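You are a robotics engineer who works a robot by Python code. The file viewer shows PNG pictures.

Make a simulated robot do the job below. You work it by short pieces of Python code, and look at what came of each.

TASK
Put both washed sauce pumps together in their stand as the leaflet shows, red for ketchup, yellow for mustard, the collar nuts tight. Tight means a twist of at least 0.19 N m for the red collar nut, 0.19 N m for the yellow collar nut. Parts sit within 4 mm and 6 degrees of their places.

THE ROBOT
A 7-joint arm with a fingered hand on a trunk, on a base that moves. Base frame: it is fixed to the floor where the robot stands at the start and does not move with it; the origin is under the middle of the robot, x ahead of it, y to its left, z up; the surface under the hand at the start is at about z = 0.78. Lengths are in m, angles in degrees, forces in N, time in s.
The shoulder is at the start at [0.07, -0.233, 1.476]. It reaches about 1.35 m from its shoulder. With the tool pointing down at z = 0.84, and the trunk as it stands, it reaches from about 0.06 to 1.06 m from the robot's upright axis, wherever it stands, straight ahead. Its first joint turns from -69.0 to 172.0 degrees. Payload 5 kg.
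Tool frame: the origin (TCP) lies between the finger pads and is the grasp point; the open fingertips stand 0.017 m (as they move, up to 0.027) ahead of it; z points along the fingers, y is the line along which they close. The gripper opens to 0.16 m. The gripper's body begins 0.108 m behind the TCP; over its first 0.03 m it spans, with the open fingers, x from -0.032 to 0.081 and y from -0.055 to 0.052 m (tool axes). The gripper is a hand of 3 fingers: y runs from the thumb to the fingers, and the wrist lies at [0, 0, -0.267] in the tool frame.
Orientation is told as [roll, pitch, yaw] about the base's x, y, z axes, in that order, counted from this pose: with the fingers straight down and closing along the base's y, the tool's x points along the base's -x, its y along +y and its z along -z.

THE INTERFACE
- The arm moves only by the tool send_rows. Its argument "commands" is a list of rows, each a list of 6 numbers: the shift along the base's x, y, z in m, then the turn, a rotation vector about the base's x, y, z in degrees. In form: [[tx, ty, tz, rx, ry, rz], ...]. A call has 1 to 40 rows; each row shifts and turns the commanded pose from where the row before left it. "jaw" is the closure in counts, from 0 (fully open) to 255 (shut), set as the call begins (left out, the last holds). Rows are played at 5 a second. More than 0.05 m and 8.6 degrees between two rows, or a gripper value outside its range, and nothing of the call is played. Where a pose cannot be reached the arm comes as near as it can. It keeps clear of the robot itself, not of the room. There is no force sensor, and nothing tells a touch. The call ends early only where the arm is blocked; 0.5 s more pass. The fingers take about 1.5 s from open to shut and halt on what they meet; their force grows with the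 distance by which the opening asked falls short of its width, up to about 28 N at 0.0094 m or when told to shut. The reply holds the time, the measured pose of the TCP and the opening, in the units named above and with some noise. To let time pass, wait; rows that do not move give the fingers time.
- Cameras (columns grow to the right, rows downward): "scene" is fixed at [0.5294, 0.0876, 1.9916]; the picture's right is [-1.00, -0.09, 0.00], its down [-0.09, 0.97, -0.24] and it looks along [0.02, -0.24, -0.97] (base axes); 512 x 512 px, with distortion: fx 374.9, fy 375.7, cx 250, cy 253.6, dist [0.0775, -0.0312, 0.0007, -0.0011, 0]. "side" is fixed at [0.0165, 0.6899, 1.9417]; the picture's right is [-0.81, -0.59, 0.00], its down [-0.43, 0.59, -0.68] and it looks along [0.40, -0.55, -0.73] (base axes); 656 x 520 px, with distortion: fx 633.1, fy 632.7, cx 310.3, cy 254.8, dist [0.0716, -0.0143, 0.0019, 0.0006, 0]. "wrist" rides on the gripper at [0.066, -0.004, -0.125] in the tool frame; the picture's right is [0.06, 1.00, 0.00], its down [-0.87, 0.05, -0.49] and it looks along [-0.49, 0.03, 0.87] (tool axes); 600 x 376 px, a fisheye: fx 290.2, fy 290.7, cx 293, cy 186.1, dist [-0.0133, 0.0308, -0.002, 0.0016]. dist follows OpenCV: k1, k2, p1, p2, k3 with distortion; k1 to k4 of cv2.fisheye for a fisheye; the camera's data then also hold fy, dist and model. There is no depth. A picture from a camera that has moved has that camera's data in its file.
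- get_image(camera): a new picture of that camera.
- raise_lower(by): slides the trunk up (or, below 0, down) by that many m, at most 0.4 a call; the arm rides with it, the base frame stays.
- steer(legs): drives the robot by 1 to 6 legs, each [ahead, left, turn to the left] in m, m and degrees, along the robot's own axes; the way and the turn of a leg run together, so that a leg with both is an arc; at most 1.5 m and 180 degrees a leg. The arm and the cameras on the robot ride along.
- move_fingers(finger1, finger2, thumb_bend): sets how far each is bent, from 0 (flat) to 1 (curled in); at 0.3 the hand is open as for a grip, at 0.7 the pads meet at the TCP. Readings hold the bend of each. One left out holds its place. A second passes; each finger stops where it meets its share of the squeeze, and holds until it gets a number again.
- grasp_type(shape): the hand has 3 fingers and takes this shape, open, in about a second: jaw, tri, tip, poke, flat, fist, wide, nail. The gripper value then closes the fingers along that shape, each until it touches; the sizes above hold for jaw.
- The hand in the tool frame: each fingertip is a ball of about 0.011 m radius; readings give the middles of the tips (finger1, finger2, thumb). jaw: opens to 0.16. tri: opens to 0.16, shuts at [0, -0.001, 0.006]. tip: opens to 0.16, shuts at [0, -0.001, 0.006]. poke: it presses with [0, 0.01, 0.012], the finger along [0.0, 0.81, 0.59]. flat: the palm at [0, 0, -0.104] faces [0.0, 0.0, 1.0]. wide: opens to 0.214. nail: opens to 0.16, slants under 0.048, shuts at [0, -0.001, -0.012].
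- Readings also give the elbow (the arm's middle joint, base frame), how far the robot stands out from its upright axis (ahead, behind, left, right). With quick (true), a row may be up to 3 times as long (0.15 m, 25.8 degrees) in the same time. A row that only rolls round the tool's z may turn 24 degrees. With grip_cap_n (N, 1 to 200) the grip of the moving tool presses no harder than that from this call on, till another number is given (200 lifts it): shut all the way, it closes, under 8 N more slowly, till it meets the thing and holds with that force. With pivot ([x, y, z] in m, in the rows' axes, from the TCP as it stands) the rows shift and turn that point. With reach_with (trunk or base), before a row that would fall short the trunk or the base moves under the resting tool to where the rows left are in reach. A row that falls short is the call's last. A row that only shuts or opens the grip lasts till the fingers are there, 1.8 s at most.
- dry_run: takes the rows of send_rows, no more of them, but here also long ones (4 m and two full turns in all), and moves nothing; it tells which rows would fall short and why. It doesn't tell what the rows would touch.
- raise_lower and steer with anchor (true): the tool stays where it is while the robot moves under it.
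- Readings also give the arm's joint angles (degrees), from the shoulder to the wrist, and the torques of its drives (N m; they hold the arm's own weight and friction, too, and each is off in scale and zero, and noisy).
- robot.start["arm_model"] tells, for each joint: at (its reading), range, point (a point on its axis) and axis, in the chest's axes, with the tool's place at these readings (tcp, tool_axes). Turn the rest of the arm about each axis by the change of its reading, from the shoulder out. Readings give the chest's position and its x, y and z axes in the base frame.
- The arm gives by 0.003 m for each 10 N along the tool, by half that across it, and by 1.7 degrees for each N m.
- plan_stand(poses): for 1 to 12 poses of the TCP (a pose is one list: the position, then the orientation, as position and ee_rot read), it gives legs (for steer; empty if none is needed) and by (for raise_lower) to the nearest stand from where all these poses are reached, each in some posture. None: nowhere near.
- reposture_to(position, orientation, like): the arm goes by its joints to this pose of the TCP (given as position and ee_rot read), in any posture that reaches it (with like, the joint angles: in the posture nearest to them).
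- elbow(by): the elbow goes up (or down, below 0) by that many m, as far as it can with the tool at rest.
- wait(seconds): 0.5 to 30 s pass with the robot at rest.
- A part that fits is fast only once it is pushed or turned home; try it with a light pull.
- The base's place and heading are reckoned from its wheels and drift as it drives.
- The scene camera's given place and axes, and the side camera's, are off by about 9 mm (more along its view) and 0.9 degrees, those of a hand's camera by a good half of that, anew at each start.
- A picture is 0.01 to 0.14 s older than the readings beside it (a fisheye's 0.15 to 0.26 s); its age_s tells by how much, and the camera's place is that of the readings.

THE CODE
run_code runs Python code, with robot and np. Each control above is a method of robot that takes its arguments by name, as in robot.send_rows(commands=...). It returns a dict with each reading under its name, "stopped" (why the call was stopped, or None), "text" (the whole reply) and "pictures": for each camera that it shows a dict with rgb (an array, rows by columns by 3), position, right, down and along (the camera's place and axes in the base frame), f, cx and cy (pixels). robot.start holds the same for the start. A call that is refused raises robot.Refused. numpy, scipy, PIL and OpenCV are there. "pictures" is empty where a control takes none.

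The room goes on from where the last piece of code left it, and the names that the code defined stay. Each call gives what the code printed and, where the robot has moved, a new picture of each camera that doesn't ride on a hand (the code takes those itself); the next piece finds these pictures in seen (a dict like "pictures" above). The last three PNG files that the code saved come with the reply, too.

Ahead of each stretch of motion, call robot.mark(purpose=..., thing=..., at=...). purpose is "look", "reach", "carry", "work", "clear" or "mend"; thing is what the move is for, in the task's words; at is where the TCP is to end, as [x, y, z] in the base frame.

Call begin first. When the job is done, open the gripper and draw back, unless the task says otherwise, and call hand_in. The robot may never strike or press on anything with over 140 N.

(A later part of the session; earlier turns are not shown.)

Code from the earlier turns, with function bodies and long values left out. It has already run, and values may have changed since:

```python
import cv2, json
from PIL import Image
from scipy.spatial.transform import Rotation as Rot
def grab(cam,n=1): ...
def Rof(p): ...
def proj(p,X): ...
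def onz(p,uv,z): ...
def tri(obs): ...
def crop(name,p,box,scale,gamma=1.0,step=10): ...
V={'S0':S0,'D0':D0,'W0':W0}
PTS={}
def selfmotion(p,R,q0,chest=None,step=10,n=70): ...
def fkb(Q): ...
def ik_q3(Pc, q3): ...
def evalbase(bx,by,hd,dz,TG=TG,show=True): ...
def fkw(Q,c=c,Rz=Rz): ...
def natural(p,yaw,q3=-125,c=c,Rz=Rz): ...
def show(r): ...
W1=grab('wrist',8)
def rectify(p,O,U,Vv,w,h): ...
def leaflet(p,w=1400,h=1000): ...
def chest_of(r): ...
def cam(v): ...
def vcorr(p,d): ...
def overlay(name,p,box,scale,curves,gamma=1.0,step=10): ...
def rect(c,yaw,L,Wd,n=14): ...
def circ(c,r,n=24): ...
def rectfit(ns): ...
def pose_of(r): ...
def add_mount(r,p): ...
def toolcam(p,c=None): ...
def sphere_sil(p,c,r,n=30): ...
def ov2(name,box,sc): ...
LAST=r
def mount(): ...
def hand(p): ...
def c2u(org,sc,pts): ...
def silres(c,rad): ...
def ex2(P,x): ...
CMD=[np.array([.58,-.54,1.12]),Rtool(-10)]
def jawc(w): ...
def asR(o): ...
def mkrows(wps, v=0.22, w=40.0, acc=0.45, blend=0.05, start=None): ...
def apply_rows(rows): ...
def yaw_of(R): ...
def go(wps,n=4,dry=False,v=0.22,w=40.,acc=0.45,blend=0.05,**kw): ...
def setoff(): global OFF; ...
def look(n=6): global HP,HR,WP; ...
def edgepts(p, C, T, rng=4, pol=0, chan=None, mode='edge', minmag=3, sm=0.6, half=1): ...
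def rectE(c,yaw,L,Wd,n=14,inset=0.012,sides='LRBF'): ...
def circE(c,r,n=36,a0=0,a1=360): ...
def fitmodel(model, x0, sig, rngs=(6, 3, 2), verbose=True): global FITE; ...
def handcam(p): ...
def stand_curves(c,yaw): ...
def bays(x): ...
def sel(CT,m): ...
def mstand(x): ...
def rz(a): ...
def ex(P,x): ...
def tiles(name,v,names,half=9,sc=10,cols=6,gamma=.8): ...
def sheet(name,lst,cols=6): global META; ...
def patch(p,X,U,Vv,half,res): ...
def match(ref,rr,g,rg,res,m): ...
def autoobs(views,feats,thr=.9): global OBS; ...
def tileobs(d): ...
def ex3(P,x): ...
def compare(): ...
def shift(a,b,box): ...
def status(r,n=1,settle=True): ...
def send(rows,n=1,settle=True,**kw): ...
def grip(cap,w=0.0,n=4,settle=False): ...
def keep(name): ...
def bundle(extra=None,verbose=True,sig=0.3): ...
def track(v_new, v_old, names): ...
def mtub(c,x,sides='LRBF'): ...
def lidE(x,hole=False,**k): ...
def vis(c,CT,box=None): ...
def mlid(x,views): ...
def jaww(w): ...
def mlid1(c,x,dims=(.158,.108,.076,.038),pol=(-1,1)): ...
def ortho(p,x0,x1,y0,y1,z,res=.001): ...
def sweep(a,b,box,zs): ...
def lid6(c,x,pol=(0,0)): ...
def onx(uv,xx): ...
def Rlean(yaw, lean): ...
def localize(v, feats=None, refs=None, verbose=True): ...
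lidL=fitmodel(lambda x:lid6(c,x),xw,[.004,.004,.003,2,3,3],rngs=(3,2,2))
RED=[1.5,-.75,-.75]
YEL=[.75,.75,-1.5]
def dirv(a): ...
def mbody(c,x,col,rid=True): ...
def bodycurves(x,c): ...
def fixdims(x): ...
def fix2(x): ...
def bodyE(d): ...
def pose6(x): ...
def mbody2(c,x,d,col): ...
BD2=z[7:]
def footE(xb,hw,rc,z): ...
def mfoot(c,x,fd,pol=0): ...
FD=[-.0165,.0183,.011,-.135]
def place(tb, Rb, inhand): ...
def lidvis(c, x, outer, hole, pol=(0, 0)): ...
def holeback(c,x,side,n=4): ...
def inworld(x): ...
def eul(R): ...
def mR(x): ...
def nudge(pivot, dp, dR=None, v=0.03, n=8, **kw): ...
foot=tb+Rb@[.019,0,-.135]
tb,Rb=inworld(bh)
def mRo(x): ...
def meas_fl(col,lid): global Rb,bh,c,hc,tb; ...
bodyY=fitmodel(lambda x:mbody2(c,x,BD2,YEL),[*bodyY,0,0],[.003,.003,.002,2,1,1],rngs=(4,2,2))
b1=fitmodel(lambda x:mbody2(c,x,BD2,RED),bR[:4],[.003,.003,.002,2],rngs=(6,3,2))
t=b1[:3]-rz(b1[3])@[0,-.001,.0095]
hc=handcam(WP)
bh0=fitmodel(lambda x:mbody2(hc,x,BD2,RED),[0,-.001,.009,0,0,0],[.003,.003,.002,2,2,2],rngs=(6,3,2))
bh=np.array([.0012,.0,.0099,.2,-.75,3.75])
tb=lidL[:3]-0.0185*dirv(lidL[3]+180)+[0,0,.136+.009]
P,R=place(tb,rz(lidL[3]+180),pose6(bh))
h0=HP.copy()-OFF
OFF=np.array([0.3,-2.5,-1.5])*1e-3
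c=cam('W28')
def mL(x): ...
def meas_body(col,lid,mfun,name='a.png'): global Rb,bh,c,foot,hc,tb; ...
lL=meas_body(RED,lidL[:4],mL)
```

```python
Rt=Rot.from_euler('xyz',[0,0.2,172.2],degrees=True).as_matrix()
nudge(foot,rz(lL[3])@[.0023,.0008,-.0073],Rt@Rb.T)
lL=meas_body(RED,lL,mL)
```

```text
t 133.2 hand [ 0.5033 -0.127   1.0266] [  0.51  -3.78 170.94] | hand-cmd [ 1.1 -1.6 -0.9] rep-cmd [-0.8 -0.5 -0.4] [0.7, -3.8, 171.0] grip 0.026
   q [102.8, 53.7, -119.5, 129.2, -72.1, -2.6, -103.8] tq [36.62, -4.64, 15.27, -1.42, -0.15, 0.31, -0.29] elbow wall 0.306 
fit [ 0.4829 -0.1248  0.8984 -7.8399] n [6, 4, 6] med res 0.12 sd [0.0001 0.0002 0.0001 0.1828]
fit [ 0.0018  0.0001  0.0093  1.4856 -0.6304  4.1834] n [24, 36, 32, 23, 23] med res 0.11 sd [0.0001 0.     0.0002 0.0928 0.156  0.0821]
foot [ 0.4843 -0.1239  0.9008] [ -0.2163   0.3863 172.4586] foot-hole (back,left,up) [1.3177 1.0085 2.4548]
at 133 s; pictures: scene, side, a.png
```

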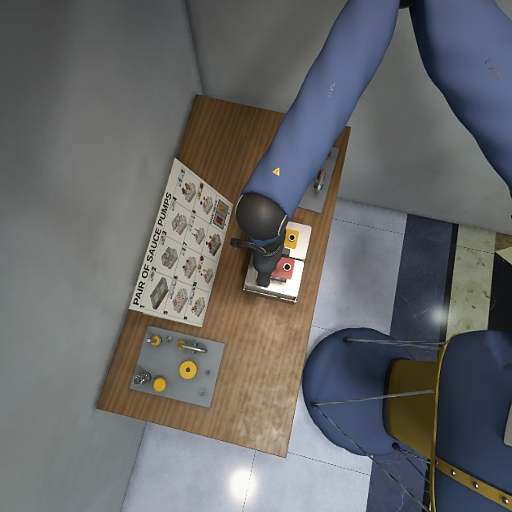

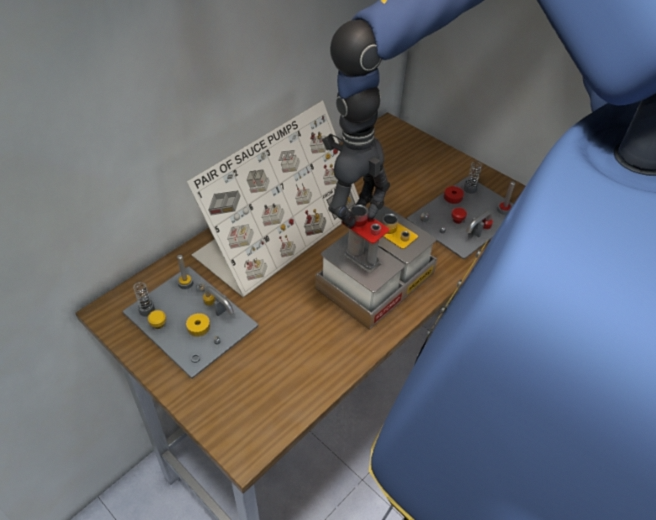

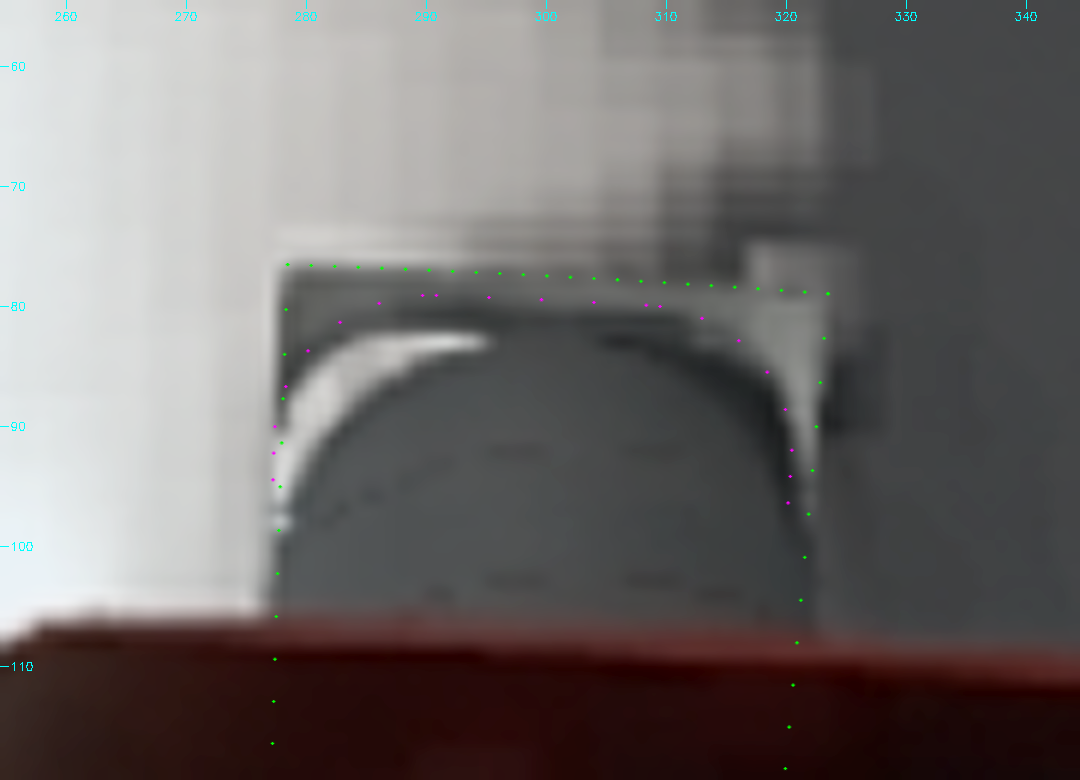

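```python
d=rz(lL[3])@[.0002,-.0009,0]
send([[*d,0,0,0],[0,0,-.001,0,0,0]]+[[0,0,-.0028,0,0,0]]*4,n=8)
lL=meas_body(RED,lL,mL)
```

```text
t 135.2 hand [ 0.5017 -0.1277  1.0144] [  0.52  -3.77 171.01] | hand-cmd [-0.6 -1.3 -0.9] rep-cmd [-0.4 -0.8  0.6] [0.7, -3.8, 171.0] grip 0.0263
   q [101.6, 53.7, -119.8, 128.6, -71.5, -3.8, -104.4] tq [36.88, -4.06, 14.93, -0.89, -0.3, 0.51, -0.28] elbow wall 0.303 
fit [ 0.4815 -0.1241  0.8984 -7.8397] n [9, 5, 6] med res 0.25 sd [0.0001 0.0002 0.0001 0.1848]
fit [ 0.0018 -0.0001  0.0093  1.5208 -0.2823  3.9007] n [24, 36, 32, 24, 24] med res 0.11 sd [0.0001 0.     0.0002 0.0995 0.1871 0.0833]
foot [ 0.482  -0.1252  0.8887] [  0.1339   0.1155 172.5589] foot-hole (back,left,up) [ 0.6564 -0.9771 -9.7036]
at 135 s; pictures: scene, side, a.png
```

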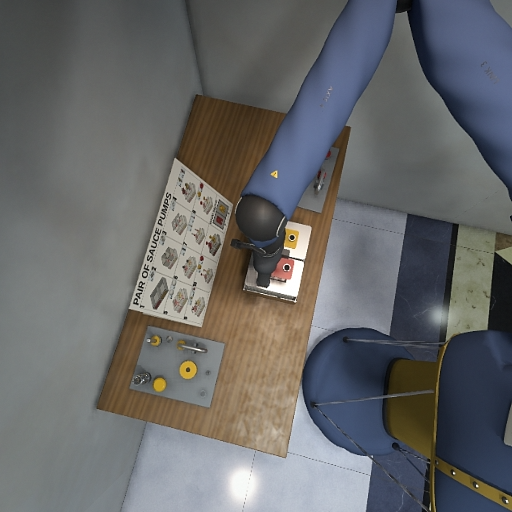

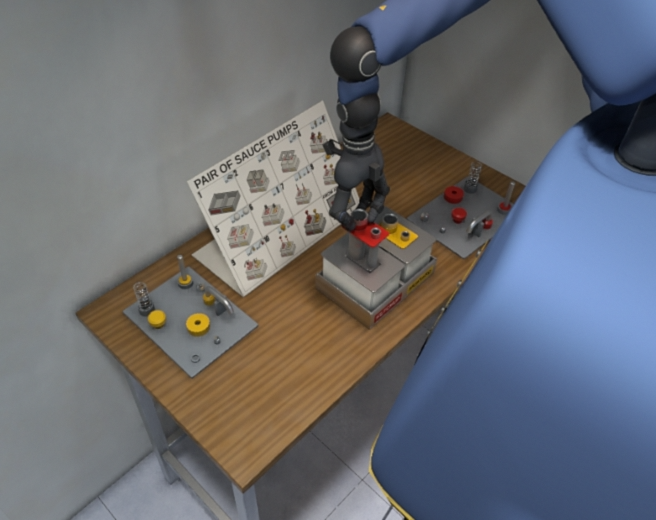

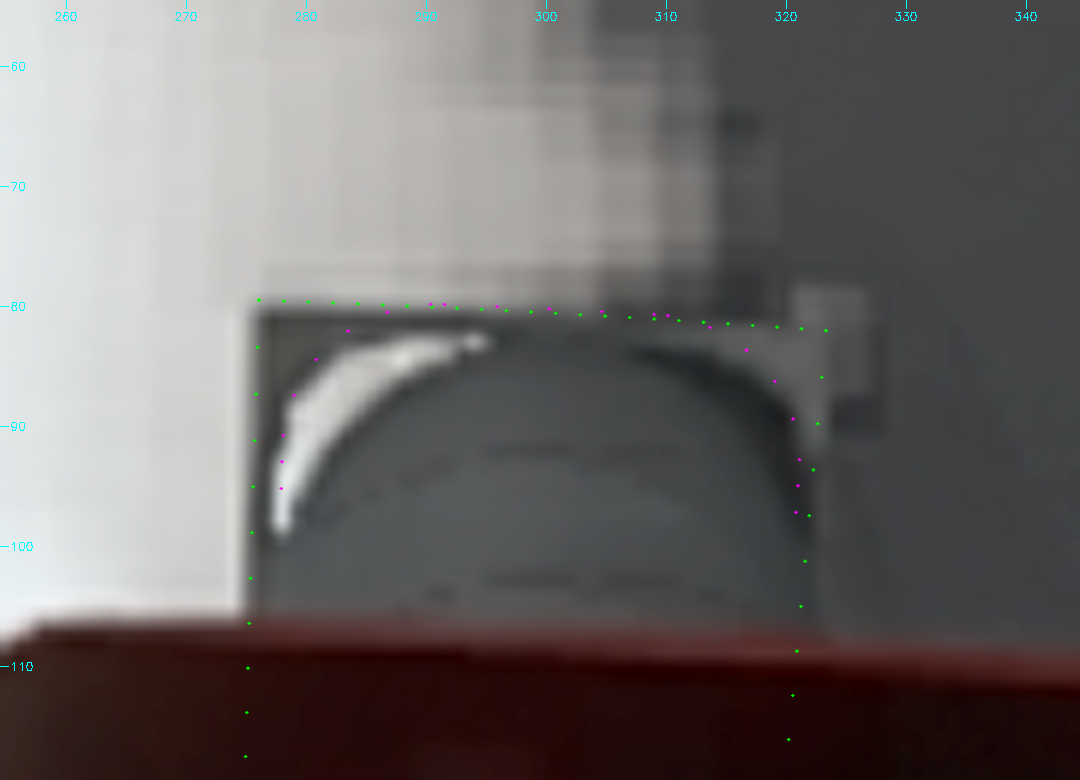

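```python
d=rz(lL[3])@[.0,.0003,0];R=rz(-.3)@CMD[1]
send(mkrows([(CMD[0]+d+[0,0,-.084],R,.05),(CMD[0]+d+[0,0,-.0935],R,.015)],blend=.001,acc=.2),n=8)
keep('W29');lL=meas_fl(RED,lL)
overlay('a.png',c,(0,0,600,376),2,[rect(lL[:3],lL[3],.158,.108,24)],step=20,gamma=.8);
```

```text
t 138.6 hand [ 0.5034 -0.1272  0.9246] [  0.4   -3.87 170.61] | hand-cmd [ 1.1 -1.1  2.8] rep-cmd [-0.5 -1.6  3. ] [0.5, -3.8, 170.5] grip 0.026
   q [94.1, 51.6, -123.2, 123.4, -64.9, -10.4, -107.9] tq [35.92, -1.42, 11.53, 0.03, -0.09, 0.12, -0.31] elbow wall 0.318 
fit [ 0.0019 -0.0004  0.0095  1.6502 -0.3282  3.7655] n [24, 36, 32, 15, 24] med res 0.10 sd [0.0001 0.     0.0001 0.0768 0.1318 0.0765]
[ 0.5022 -0.1266  0.9341] [ -0.0397  -0.114  172.283 ]
fit [ 0.4819 -0.1237  0.8999 -7.7724] n [35] med res 0.10 sd [0.0001 0.0001 0.0001 0.0782]
flange-lid [ 1.4704 -0.059   3.2308]
at 139 s; pictures: scene, side, a.png
```

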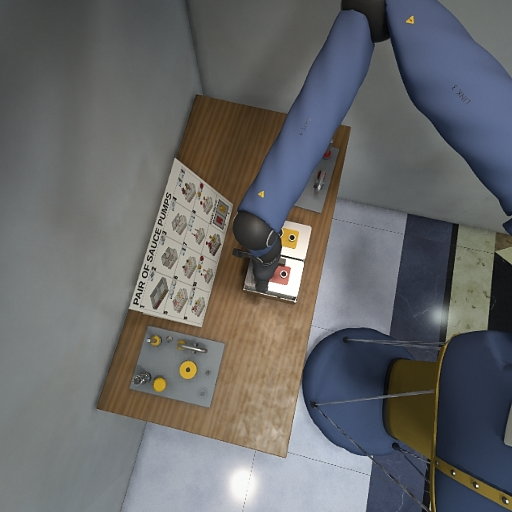

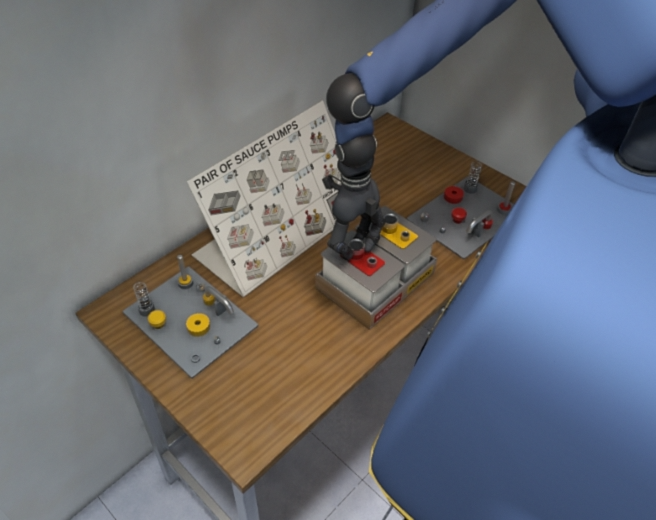

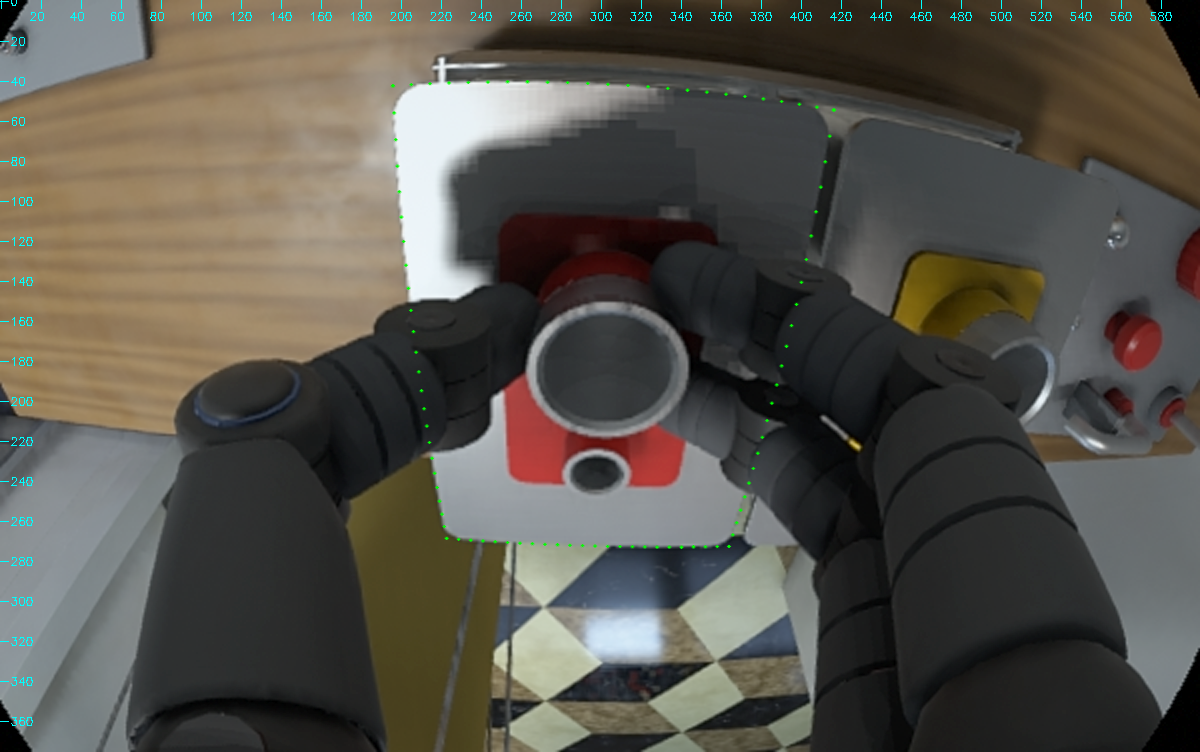

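```python
robot.mark(purpose='clear',thing='red pump body',at=[float(HP[0]),float(HP[1]),0.975])
send([[0,0,.002,0,0,0],[0]*6,[0]*6],jaw=jaww(0.055),settle=False,n=1)
OFF=np.array([0.5,-1.5,-1.5])*1e-3
go([([HP[0],HP[1],0.975],171.5)],n=8)
keep('W30');c=cam('W30')
bodyR=fitmodel(lambda x:mbody2(c,x,BD2,RED),[*tb,172.2,0,0],[.003,.003,.002,2,1,1],rngs=(4,2,2))
bodyY2=fitmodel(lambda x:mbody2(c,x,BD2,YEL),bodyY[:4],[.003,.003,.002,2],rngs=(4,2,2))
overlay('a.png',c,(0,0,600,376),2,[m[1] for m in mbody2(c,bodyR,BD2,RED)+mbody2(c,bodyY2,BD2,RED)],step=20,gamma=.8)
crop('b.png',V['W25'],(440,70,540,170),9,gamma=.7);crop('c.png',V['W16'],(0,0,130,140),7,gamma=.7);
```

```text
t 140.2 hand [ 0.502  -0.1268  0.9228] [  0.52  -3.9  170.53] | hand-cmd [-0.3 -0.8 -1. ] rep-cmd [-1.3 -1.  -0.2] [0.5, -4.0, 170.5] grip 0.0545
   q [94.0, 51.5, -123.2, 123.5, -65.0, -10.5, -107.6] tq [36.83, -0.98, 13.8, 0.21, -0.05, 0.24, -0.3] elbow wall 0.319 
t 141.9 hand [ 0.5025 -0.1271  0.9742] [ -0.25  -0.22 171.25] | hand-cmd [ 0.9 -1.8 -2.3] rep-cmd [-1.  -2.3 -0.8] [-0.1, -0.3, 171.2] grip 0.0545
   q [98.0, 54.4, -121.1, 128.7, -67.7, -11.2, -105.9] tq [34.45, -3.66, 13.04, -0.28, -0.17, 0.14, -0.29] elbow wall 0.303 
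fit [  0.5015  -0.1257   0.9319 172.089   -0.0491  -0.0046] n [38, 36, 33, 20, 24] med res 0.11 sd [0.0001 0.     0.0002 0.08   0.1428 0.1144]
fit [  0.485   -0.2353   0.9322 174.4156] n [12, 13, 15, 0, 0] med res 0.18 sd [0.0003 0.0006 0.0008 0.3699]
at 142 s; pictures: scene, side, a.png, b.png, c.png
```

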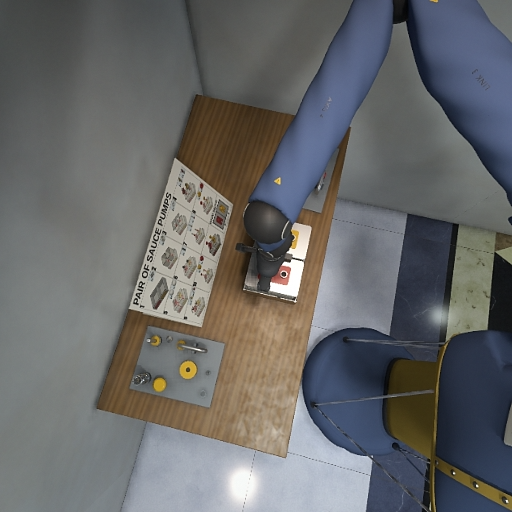

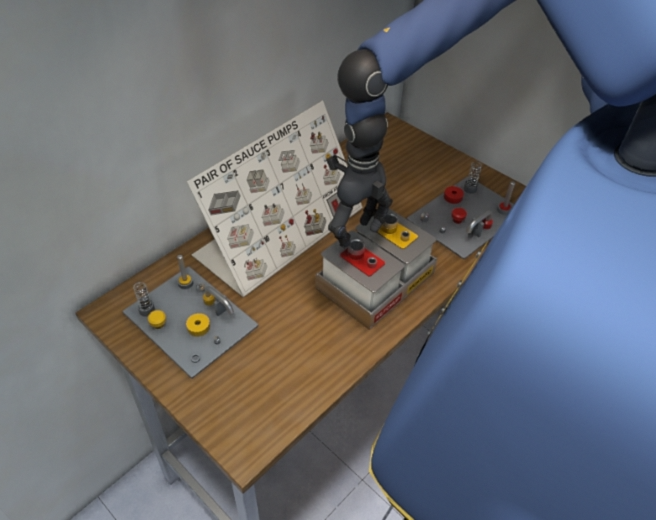

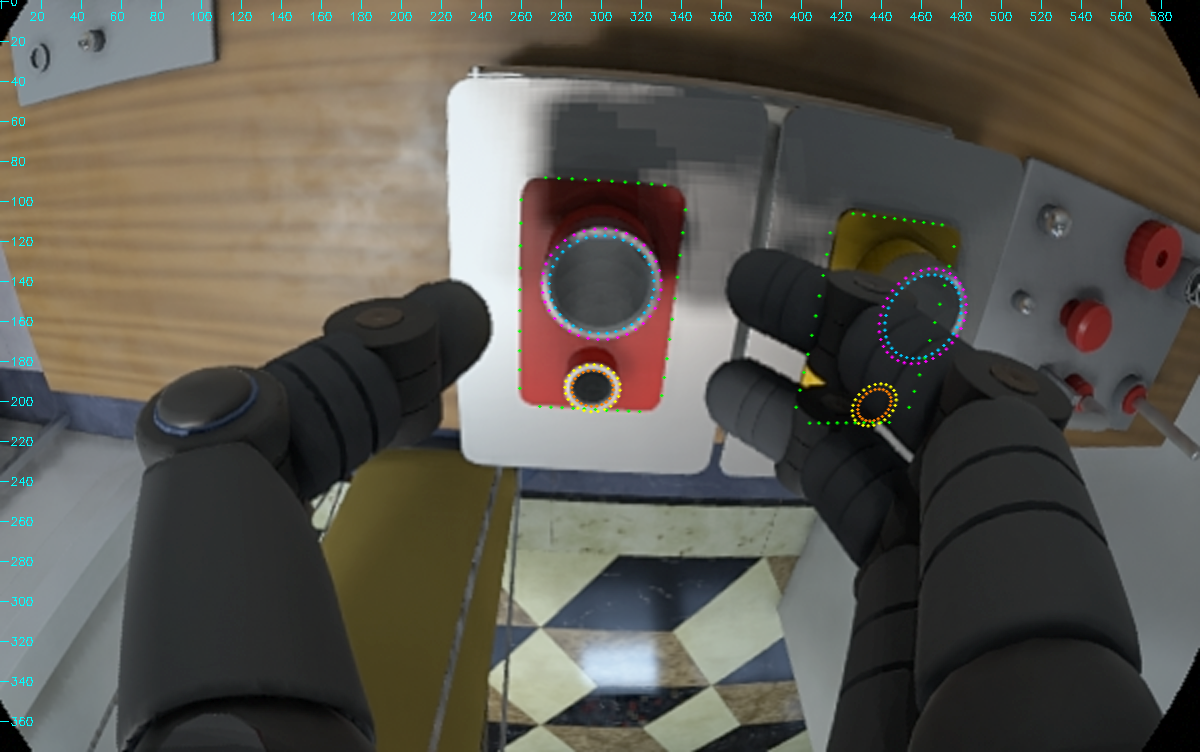

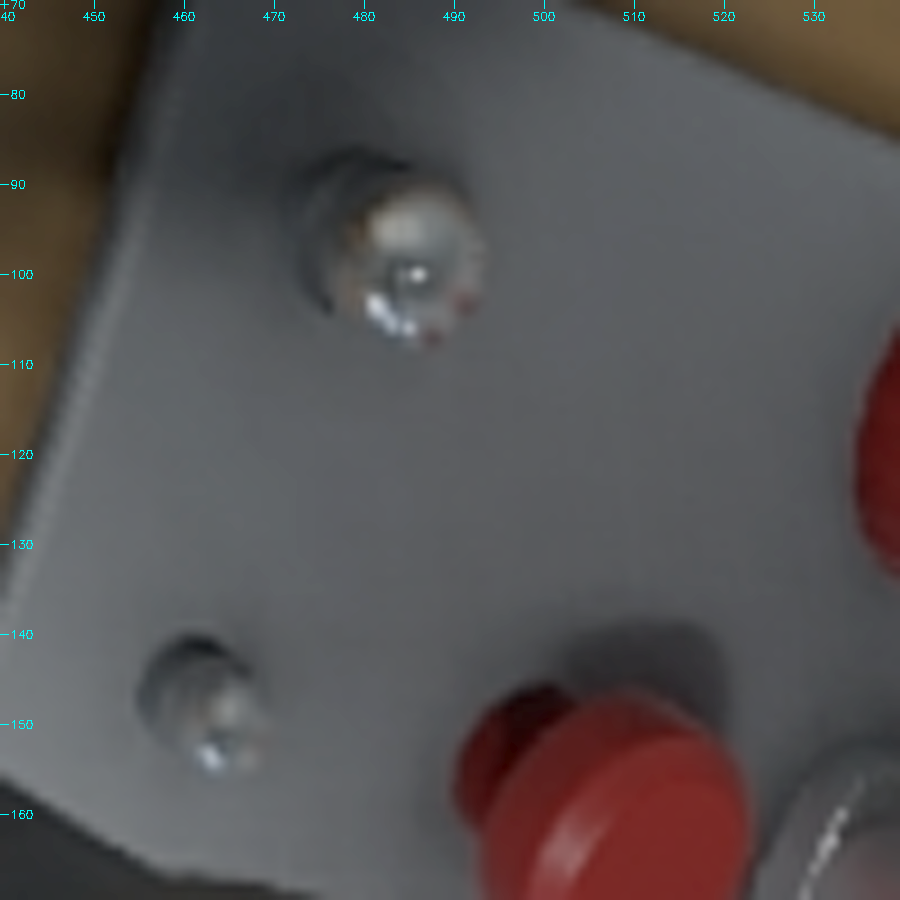

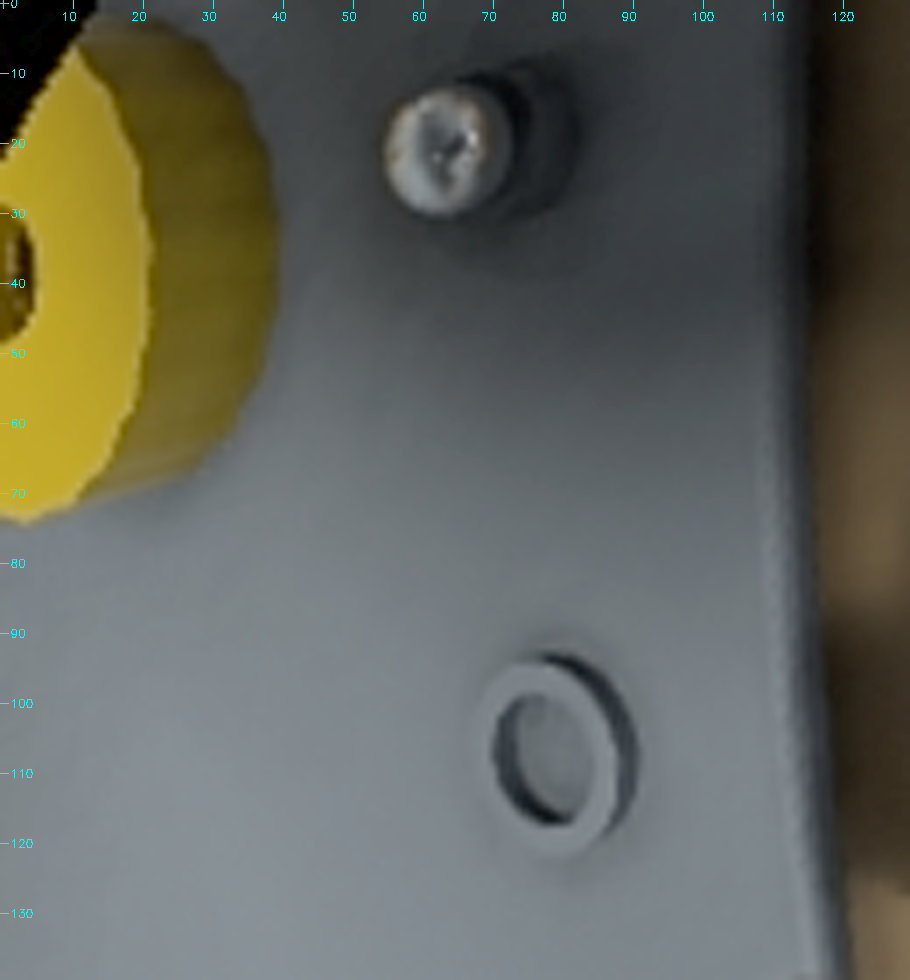

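```python
def sphE(p,c,r,n=24):
    C=sphere_sil(p,c,r,n);N=C-c;N/=np.linalg.norm(N,axis=1,keepdims=True);T=np.roll(C,-1,0)-np.roll(C,1,0);T/=np.linalg.norm(T,axis=1,keepdims=True);return C,np.array([T,N])*1e-4
def balltiles(name,balls,views,half=18,sc=5):
    rows=[]
    for b,vs in zip(balls,views):
        ims=[]
        for v in vs:
            p=cam(v);u=proj(p,b[:3])[0];s=(np.arange(2*half*sc)-half*sc)/sc;X,Y=np.meshgrid(u[0]+s,u[1]+s)
            im=cv2.remap(p['rgb'],X.astype(np.float32),Y.astype(np.float32),cv2.INTER_CUBIC);im=np.ascontiguousarray((255*(im/255.)**.7).astype(np.uint8))
            for q in (proj(p,sphere_sil(p,b[:3],b[3],20))-u)*sc+half*sc: cv2.circle(im,(int(q[0]),int(q[1])),1,(0,255,0),-1)
            cv2.putText(im,v,(2,12),0,.4,(0,255,255),1);ims.append(im)
        while len(ims)<6: ims.append(ims[0]*0)
        rows.append(np.hstack(ims))
    Image.fromarray(np.vstack(rows)).save(name)
rb=tri([(cam('W25'),(485.8,99)),(cam('W7'),(520.5,44)),(cam('W6'),(50,133.5))]);rs=tri([(cam('W25'),(463.7,150)),(cam('W7'),(555,33)),(cam('W6'),(44,86))])
ys=tri([(cam('W16'),(63.5,21)),(cam('W20'),(287,234)),(cam('D0'),(216.7,339))]);yb=tri([(cam('W20'),(363.3,133)),(cam('D0'),(199.9,287.1)),(cam('S0'),(169,338.7))]);print(rb,rs,ys,yb)
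BALLV=[['W25','W7','W6','W27','W26','W1'],['W25','W7','W6','W27','W26','W1'],['W16','W13','W20','W21','W30','W18'],['W20','D0','S0','W22']]
BALL=[np.r_[rb[0],.009],np.r_[rs[0],.006],np.r_[ys[0],.006],np.r_[yb[0],.009]]
balltiles('a.png',BALL,BALLV)
```

```text
(array([ 0.4815, -0.4282,  0.797 ]), [0.0016, 0.0009, 0.0009]) (array([ 0.4229, -0.4153,  0.7944]), [0.0011, 0.0011, 0.0003]) (array([0.6528, 0.1765, 0.7931]), [0.001, 0.0024, 0.0015]) (array([0.7824, 0.0895, 0.7929]), [0.0005, 0.0006, 0.0001])
at 142 s; pictures: a.png
```

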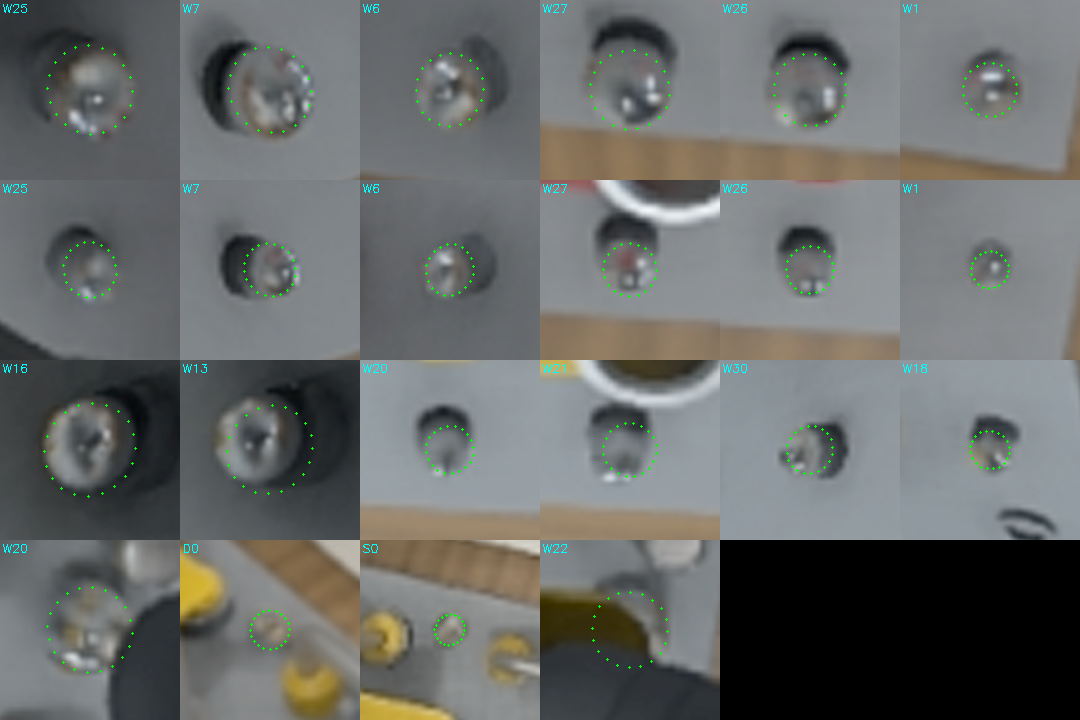

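```python
robot.mark(purpose='reach',thing='big ball for the red pump',at=[0.4815,-0.428,0.803])
r=robot.grasp_type(shape='tip');print(r['fingertips'],r['grip_width'])
OFF=np.array([-0.3,-2.3,-1.8])*1e-3
b=BALL[0]
go([([0.487,-0.37,0.975],150),([b[0],b[1],0.89],130),([b[0],b[1],0.838],125)],n=8,blend=0.06,jaw=jawc(0.03))
keep('W31');c=cam('W31');print(LAST['fingertips'],LAST['bend'])
overlay('a.png',c,(0,0,600,376),2,[sphere_sil(c,b[:3],b[3]) for b in BALL[:2]],step=20,gamma=.7);
```

```text
[[0.0159, 0.0892, 0.0069], [-0.015, 0.0878, 0.0077], [0.0004, -0.09, 0.0061]] 0.1591
t 146.2 hand [ 0.4825 -0.4283  0.8386] [  0.12  -0.2  124.91] | hand-cmd [ 0.6 -2.3 -1.2] rep-cmd [-0.  -2.8  1.5] [0.2, -0.3, 124.9] grip 0.0296
   q [89.3, 74.9, -125.0, 104.7, -55.5, -8.8, -103.1] tq [27.04, 1.12, 14.11, -0.84, -0.06, 0.08, -0.45] elbow wall 0.194 
[[0.0152, 0.0249, 0.0055], [-0.0147, 0.0254, 0.0065], [0.0005, -0.0273, 0.0047]] [0.63, 0.62, 0.63]
at 146 s; pictures: scene, side, a.png
```

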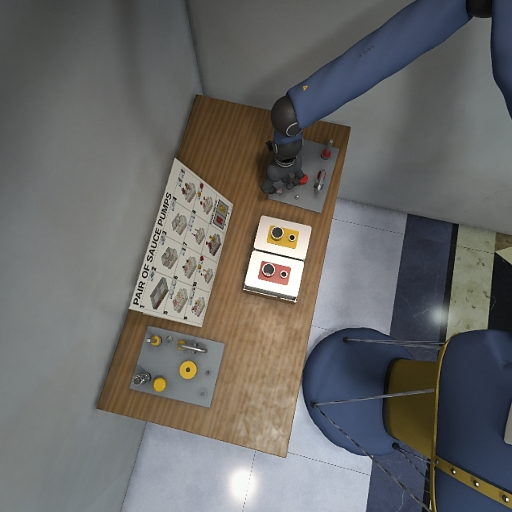

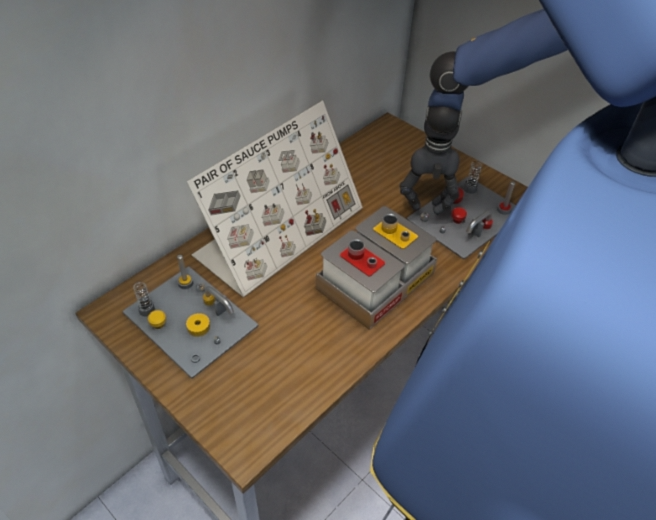

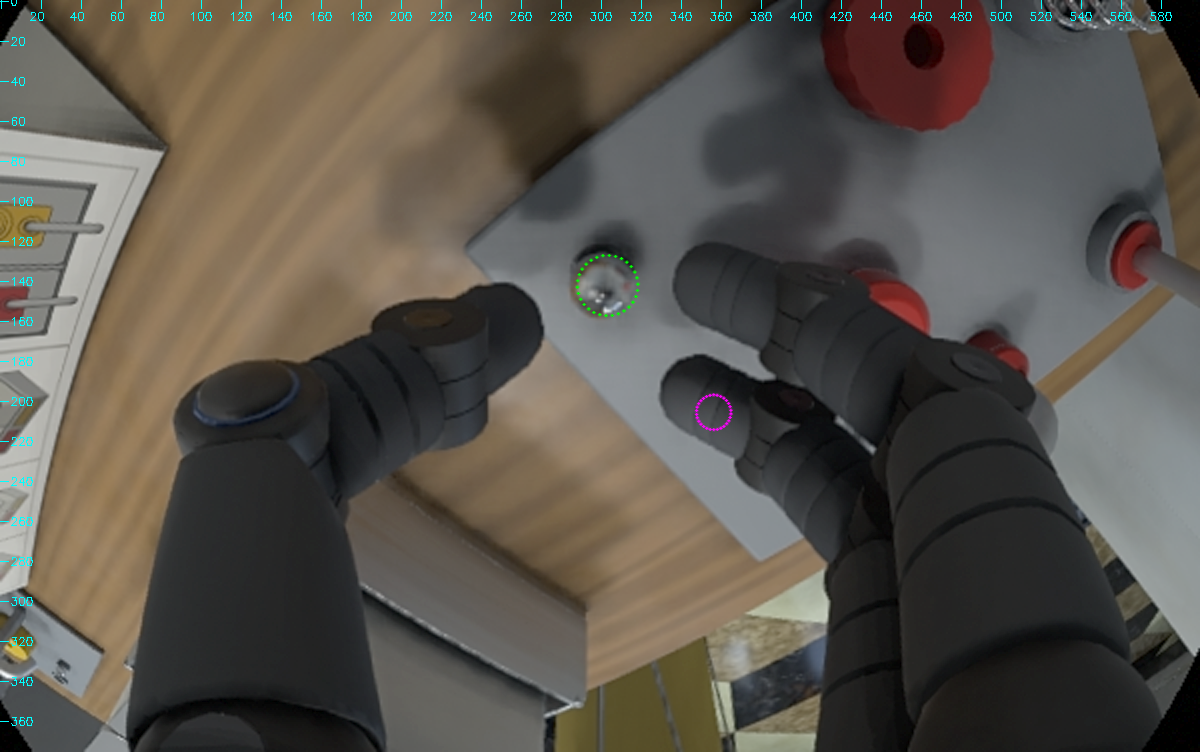

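```python
T=toolcam(W1)
for nm,th,f1 in [('0.03',[(214,159),(121,195)],[(406,139),(489,181)]),('0.06',[(184,159),(99,198)],[(439,143),(511,188)])]:
    print(nm,'thumb dip',onx(th[0],.013),'pip',onx(th[1],.016),'| f1 dip',onx(f1[0],.027),'pip',onx(f1[1],.029))
overlay('a.png',c,(275,110,335,170),14,[sphere_sil(c,BALL[0][:3],.009)],gamma=.7)
crop('b.png',V['W28'],(480,60,600,210),7,gamma=.7);crop('c.png',V['W20'],(325,150,385,260),9,gamma=.7);
```

```text
0.03 thumb dip [ 0.013  -0.0373 -0.0181] pip [ 0.016  -0.0592 -0.0533] | f1 dip [ 0.027   0.0378 -0.017 ] pip [ 0.029   0.0542 -0.0528]
0.06 thumb dip [ 0.013  -0.0496 -0.0194] pip [ 0.016  -0.0662 -0.0561] | f1 dip [ 0.027   0.0535 -0.0166] pip [ 0.029   0.0615 -0.0563]
at 146 s; pictures: a.png, b.png, c.png
```

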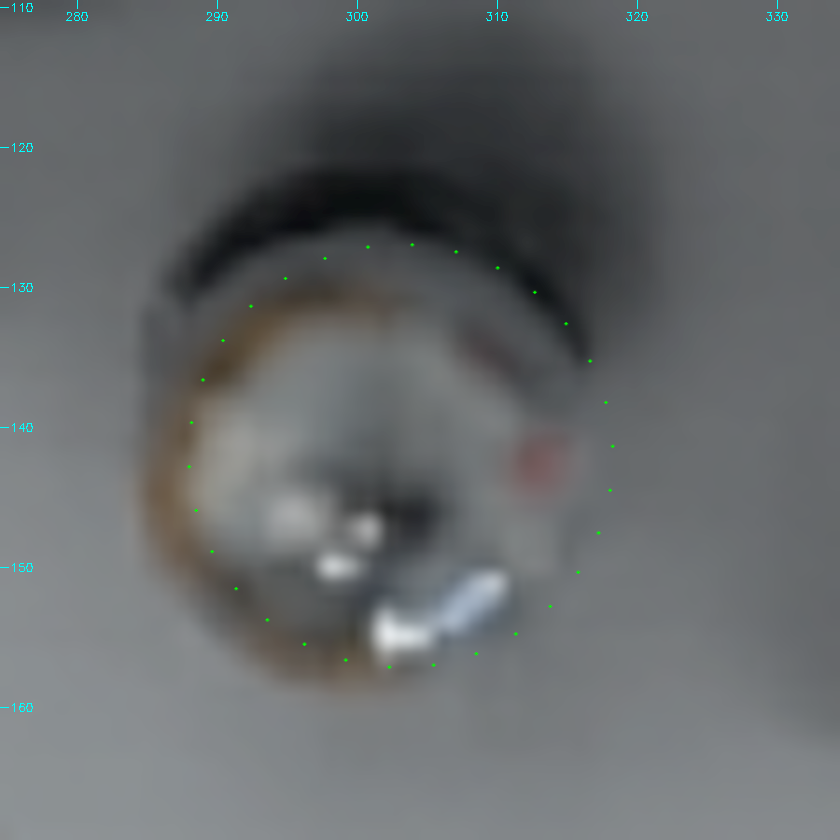

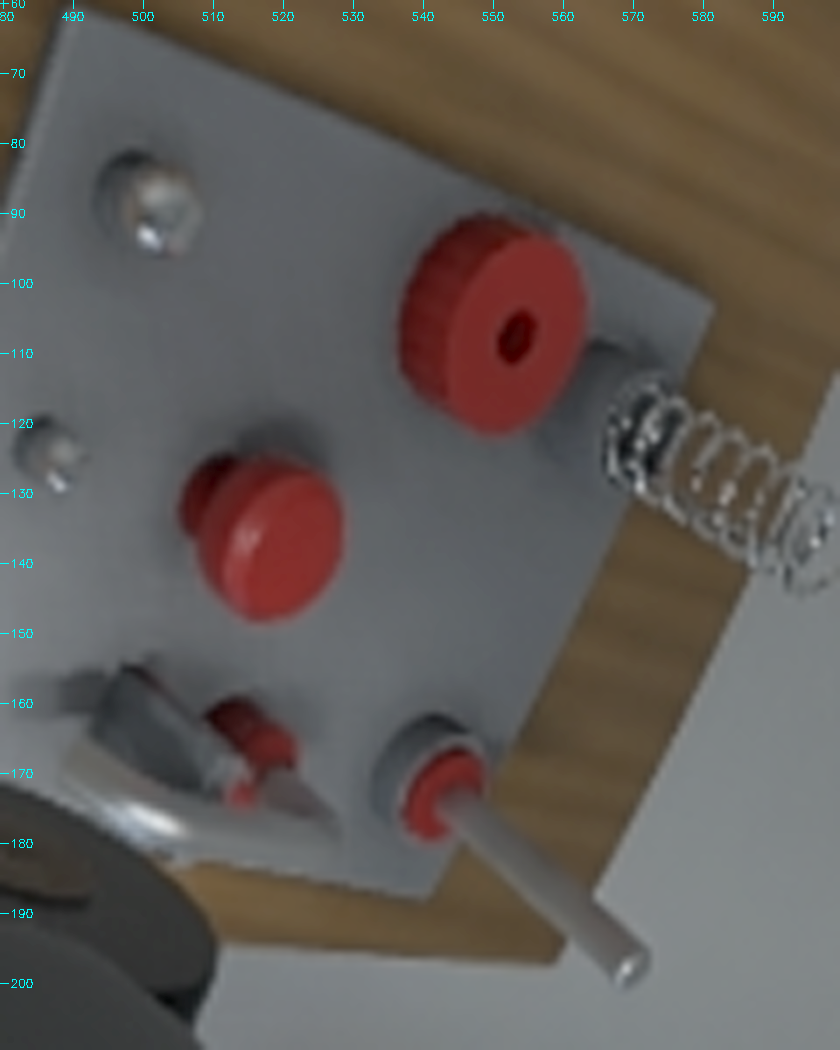

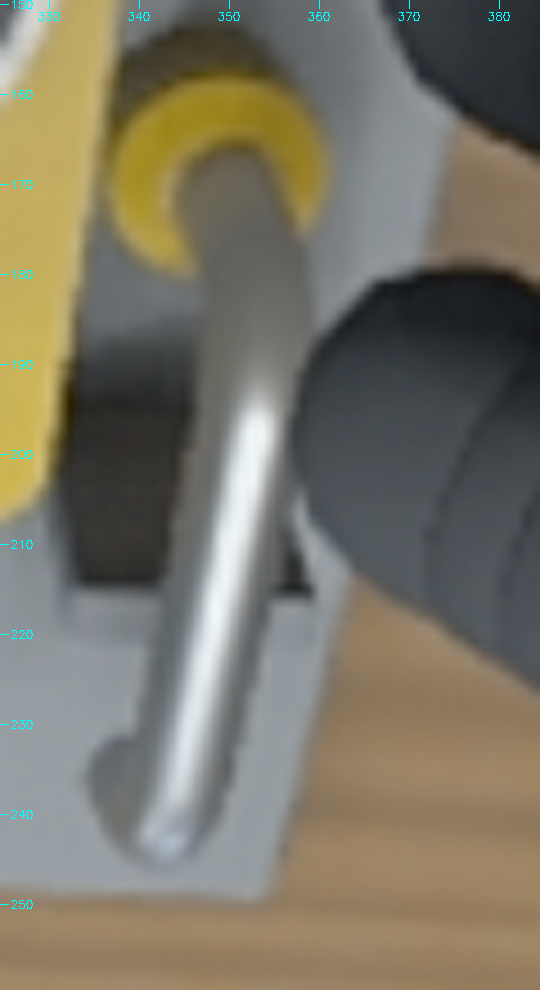

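```python
bp=onz(c,(299.8,143.8),0.7965)[0];print(bp)
setoff();y=yaw_of(CMD[1])
go([(bp-rz(y)@[0,.002,-.0056],y)],v=0.07,n=4)
hc=handcam(WP)
overlay('a.png',hc,(240,130,370,230),8,[sphere_sil(hc,np.array([0,.002,-.0056]),.009)],gamma=.7);
```

```text
[ 0.4822 -0.4259  0.7965]
t 147.9 hand [ 0.4859 -0.4255  0.8048] [ -0.02   0.01 124.78] | hand-cmd [ 2.7 -3.   1.5] rep-cmd [ 0.8 -1.5  3.1] [0.0, -0.3, 124.8] grip 0.0312
   q [84.1, 73.2, -123.0, 102.5, -52.5, -9.6, -103.6] tq [21.38, 4.82, 9.25, -0.66, -0.27, 0.42, -0.37] elbow wall 0.201
at 148 s; pictures: scene, side, a.png
```

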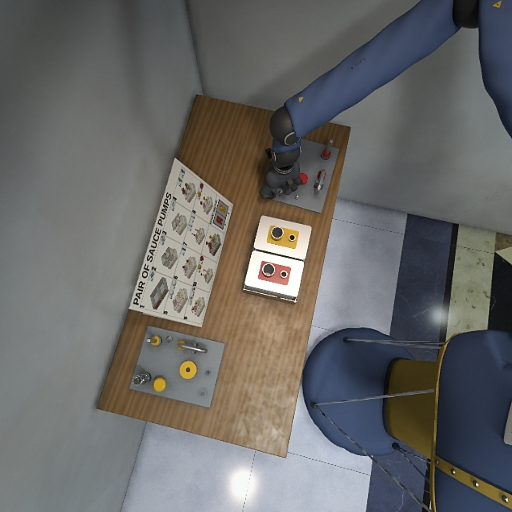

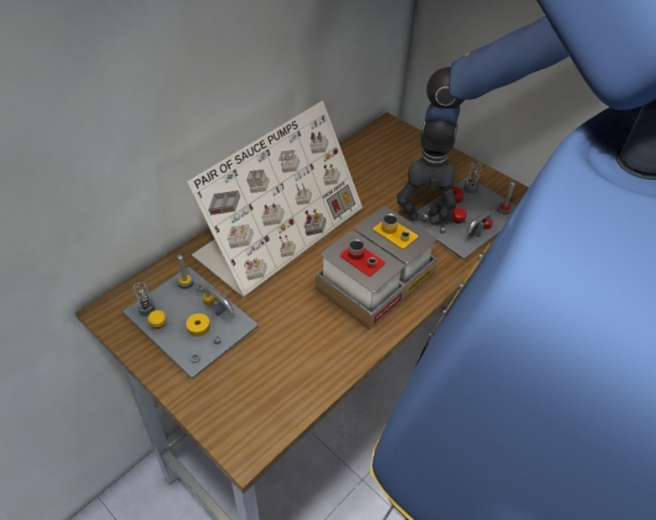

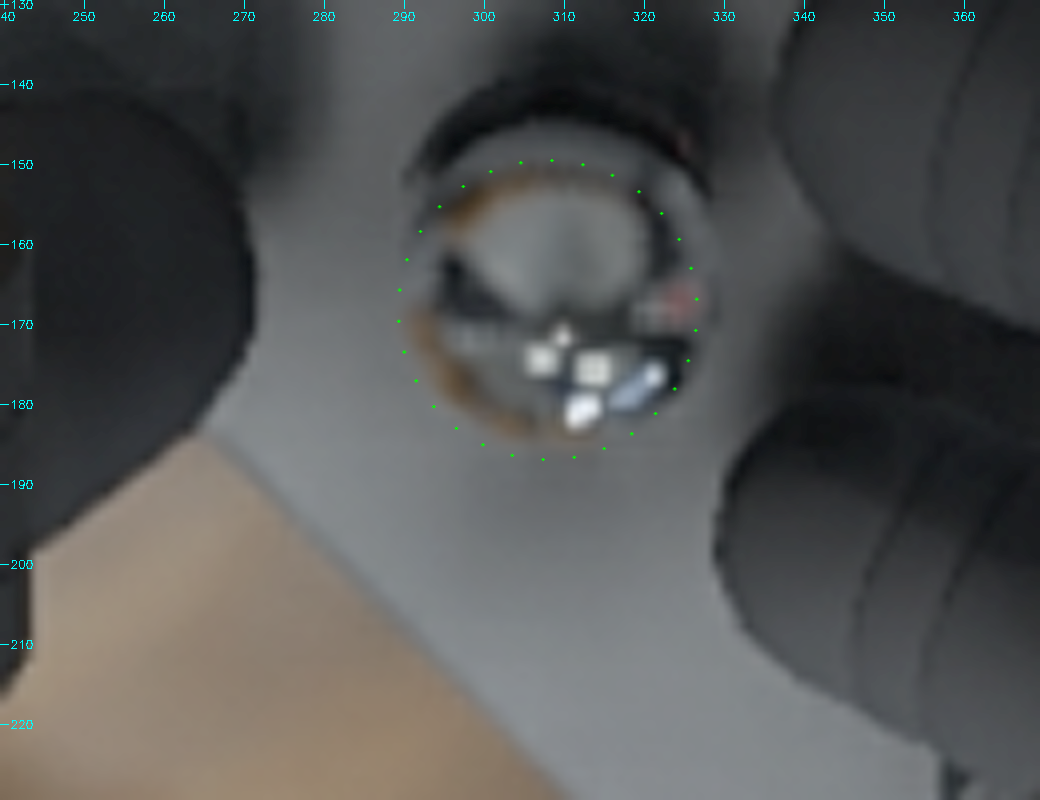

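```python
keep('W32');c=cam('W32');print(LAST['fingertips'])
overlay('a.png',c,(0,0,600,376),2,[np.array([PTS[n] for n in ('rt_BL','rt_FL','rt_BR','rt_FR','r_knob','r_nut','lf_BR')]),circ(PTS['r_knob'],.016)],step=20,gamma=.7)
Dn=grab('side',6);Sn=grab('scene',6)
overlay('b.png',cam(Dn),(390,160,490,250),10,[circ(PTS['r_knob'],.016)],gamma=.6);overlay('c.png',cam(Sn),(255,150,335,215),12,[circ(PTS['r_knob'],.016)],gamma=.6)
print(PTS['r_knob'],PTS['rt_BL'],PTS['rt_FL'])
```

```text
[[0.0152, 0.0249, 0.0055], [-0.0147, 0.0254, 0.0065], [0.0003, -0.026, 0.0044]]
[ 0.411  -0.4737  0.8132] [ 0.5204 -0.4056  0.7833] [ 0.3362 -0.368   0.7826]
at 148 s; pictures: a.png, b.png, c.png
```

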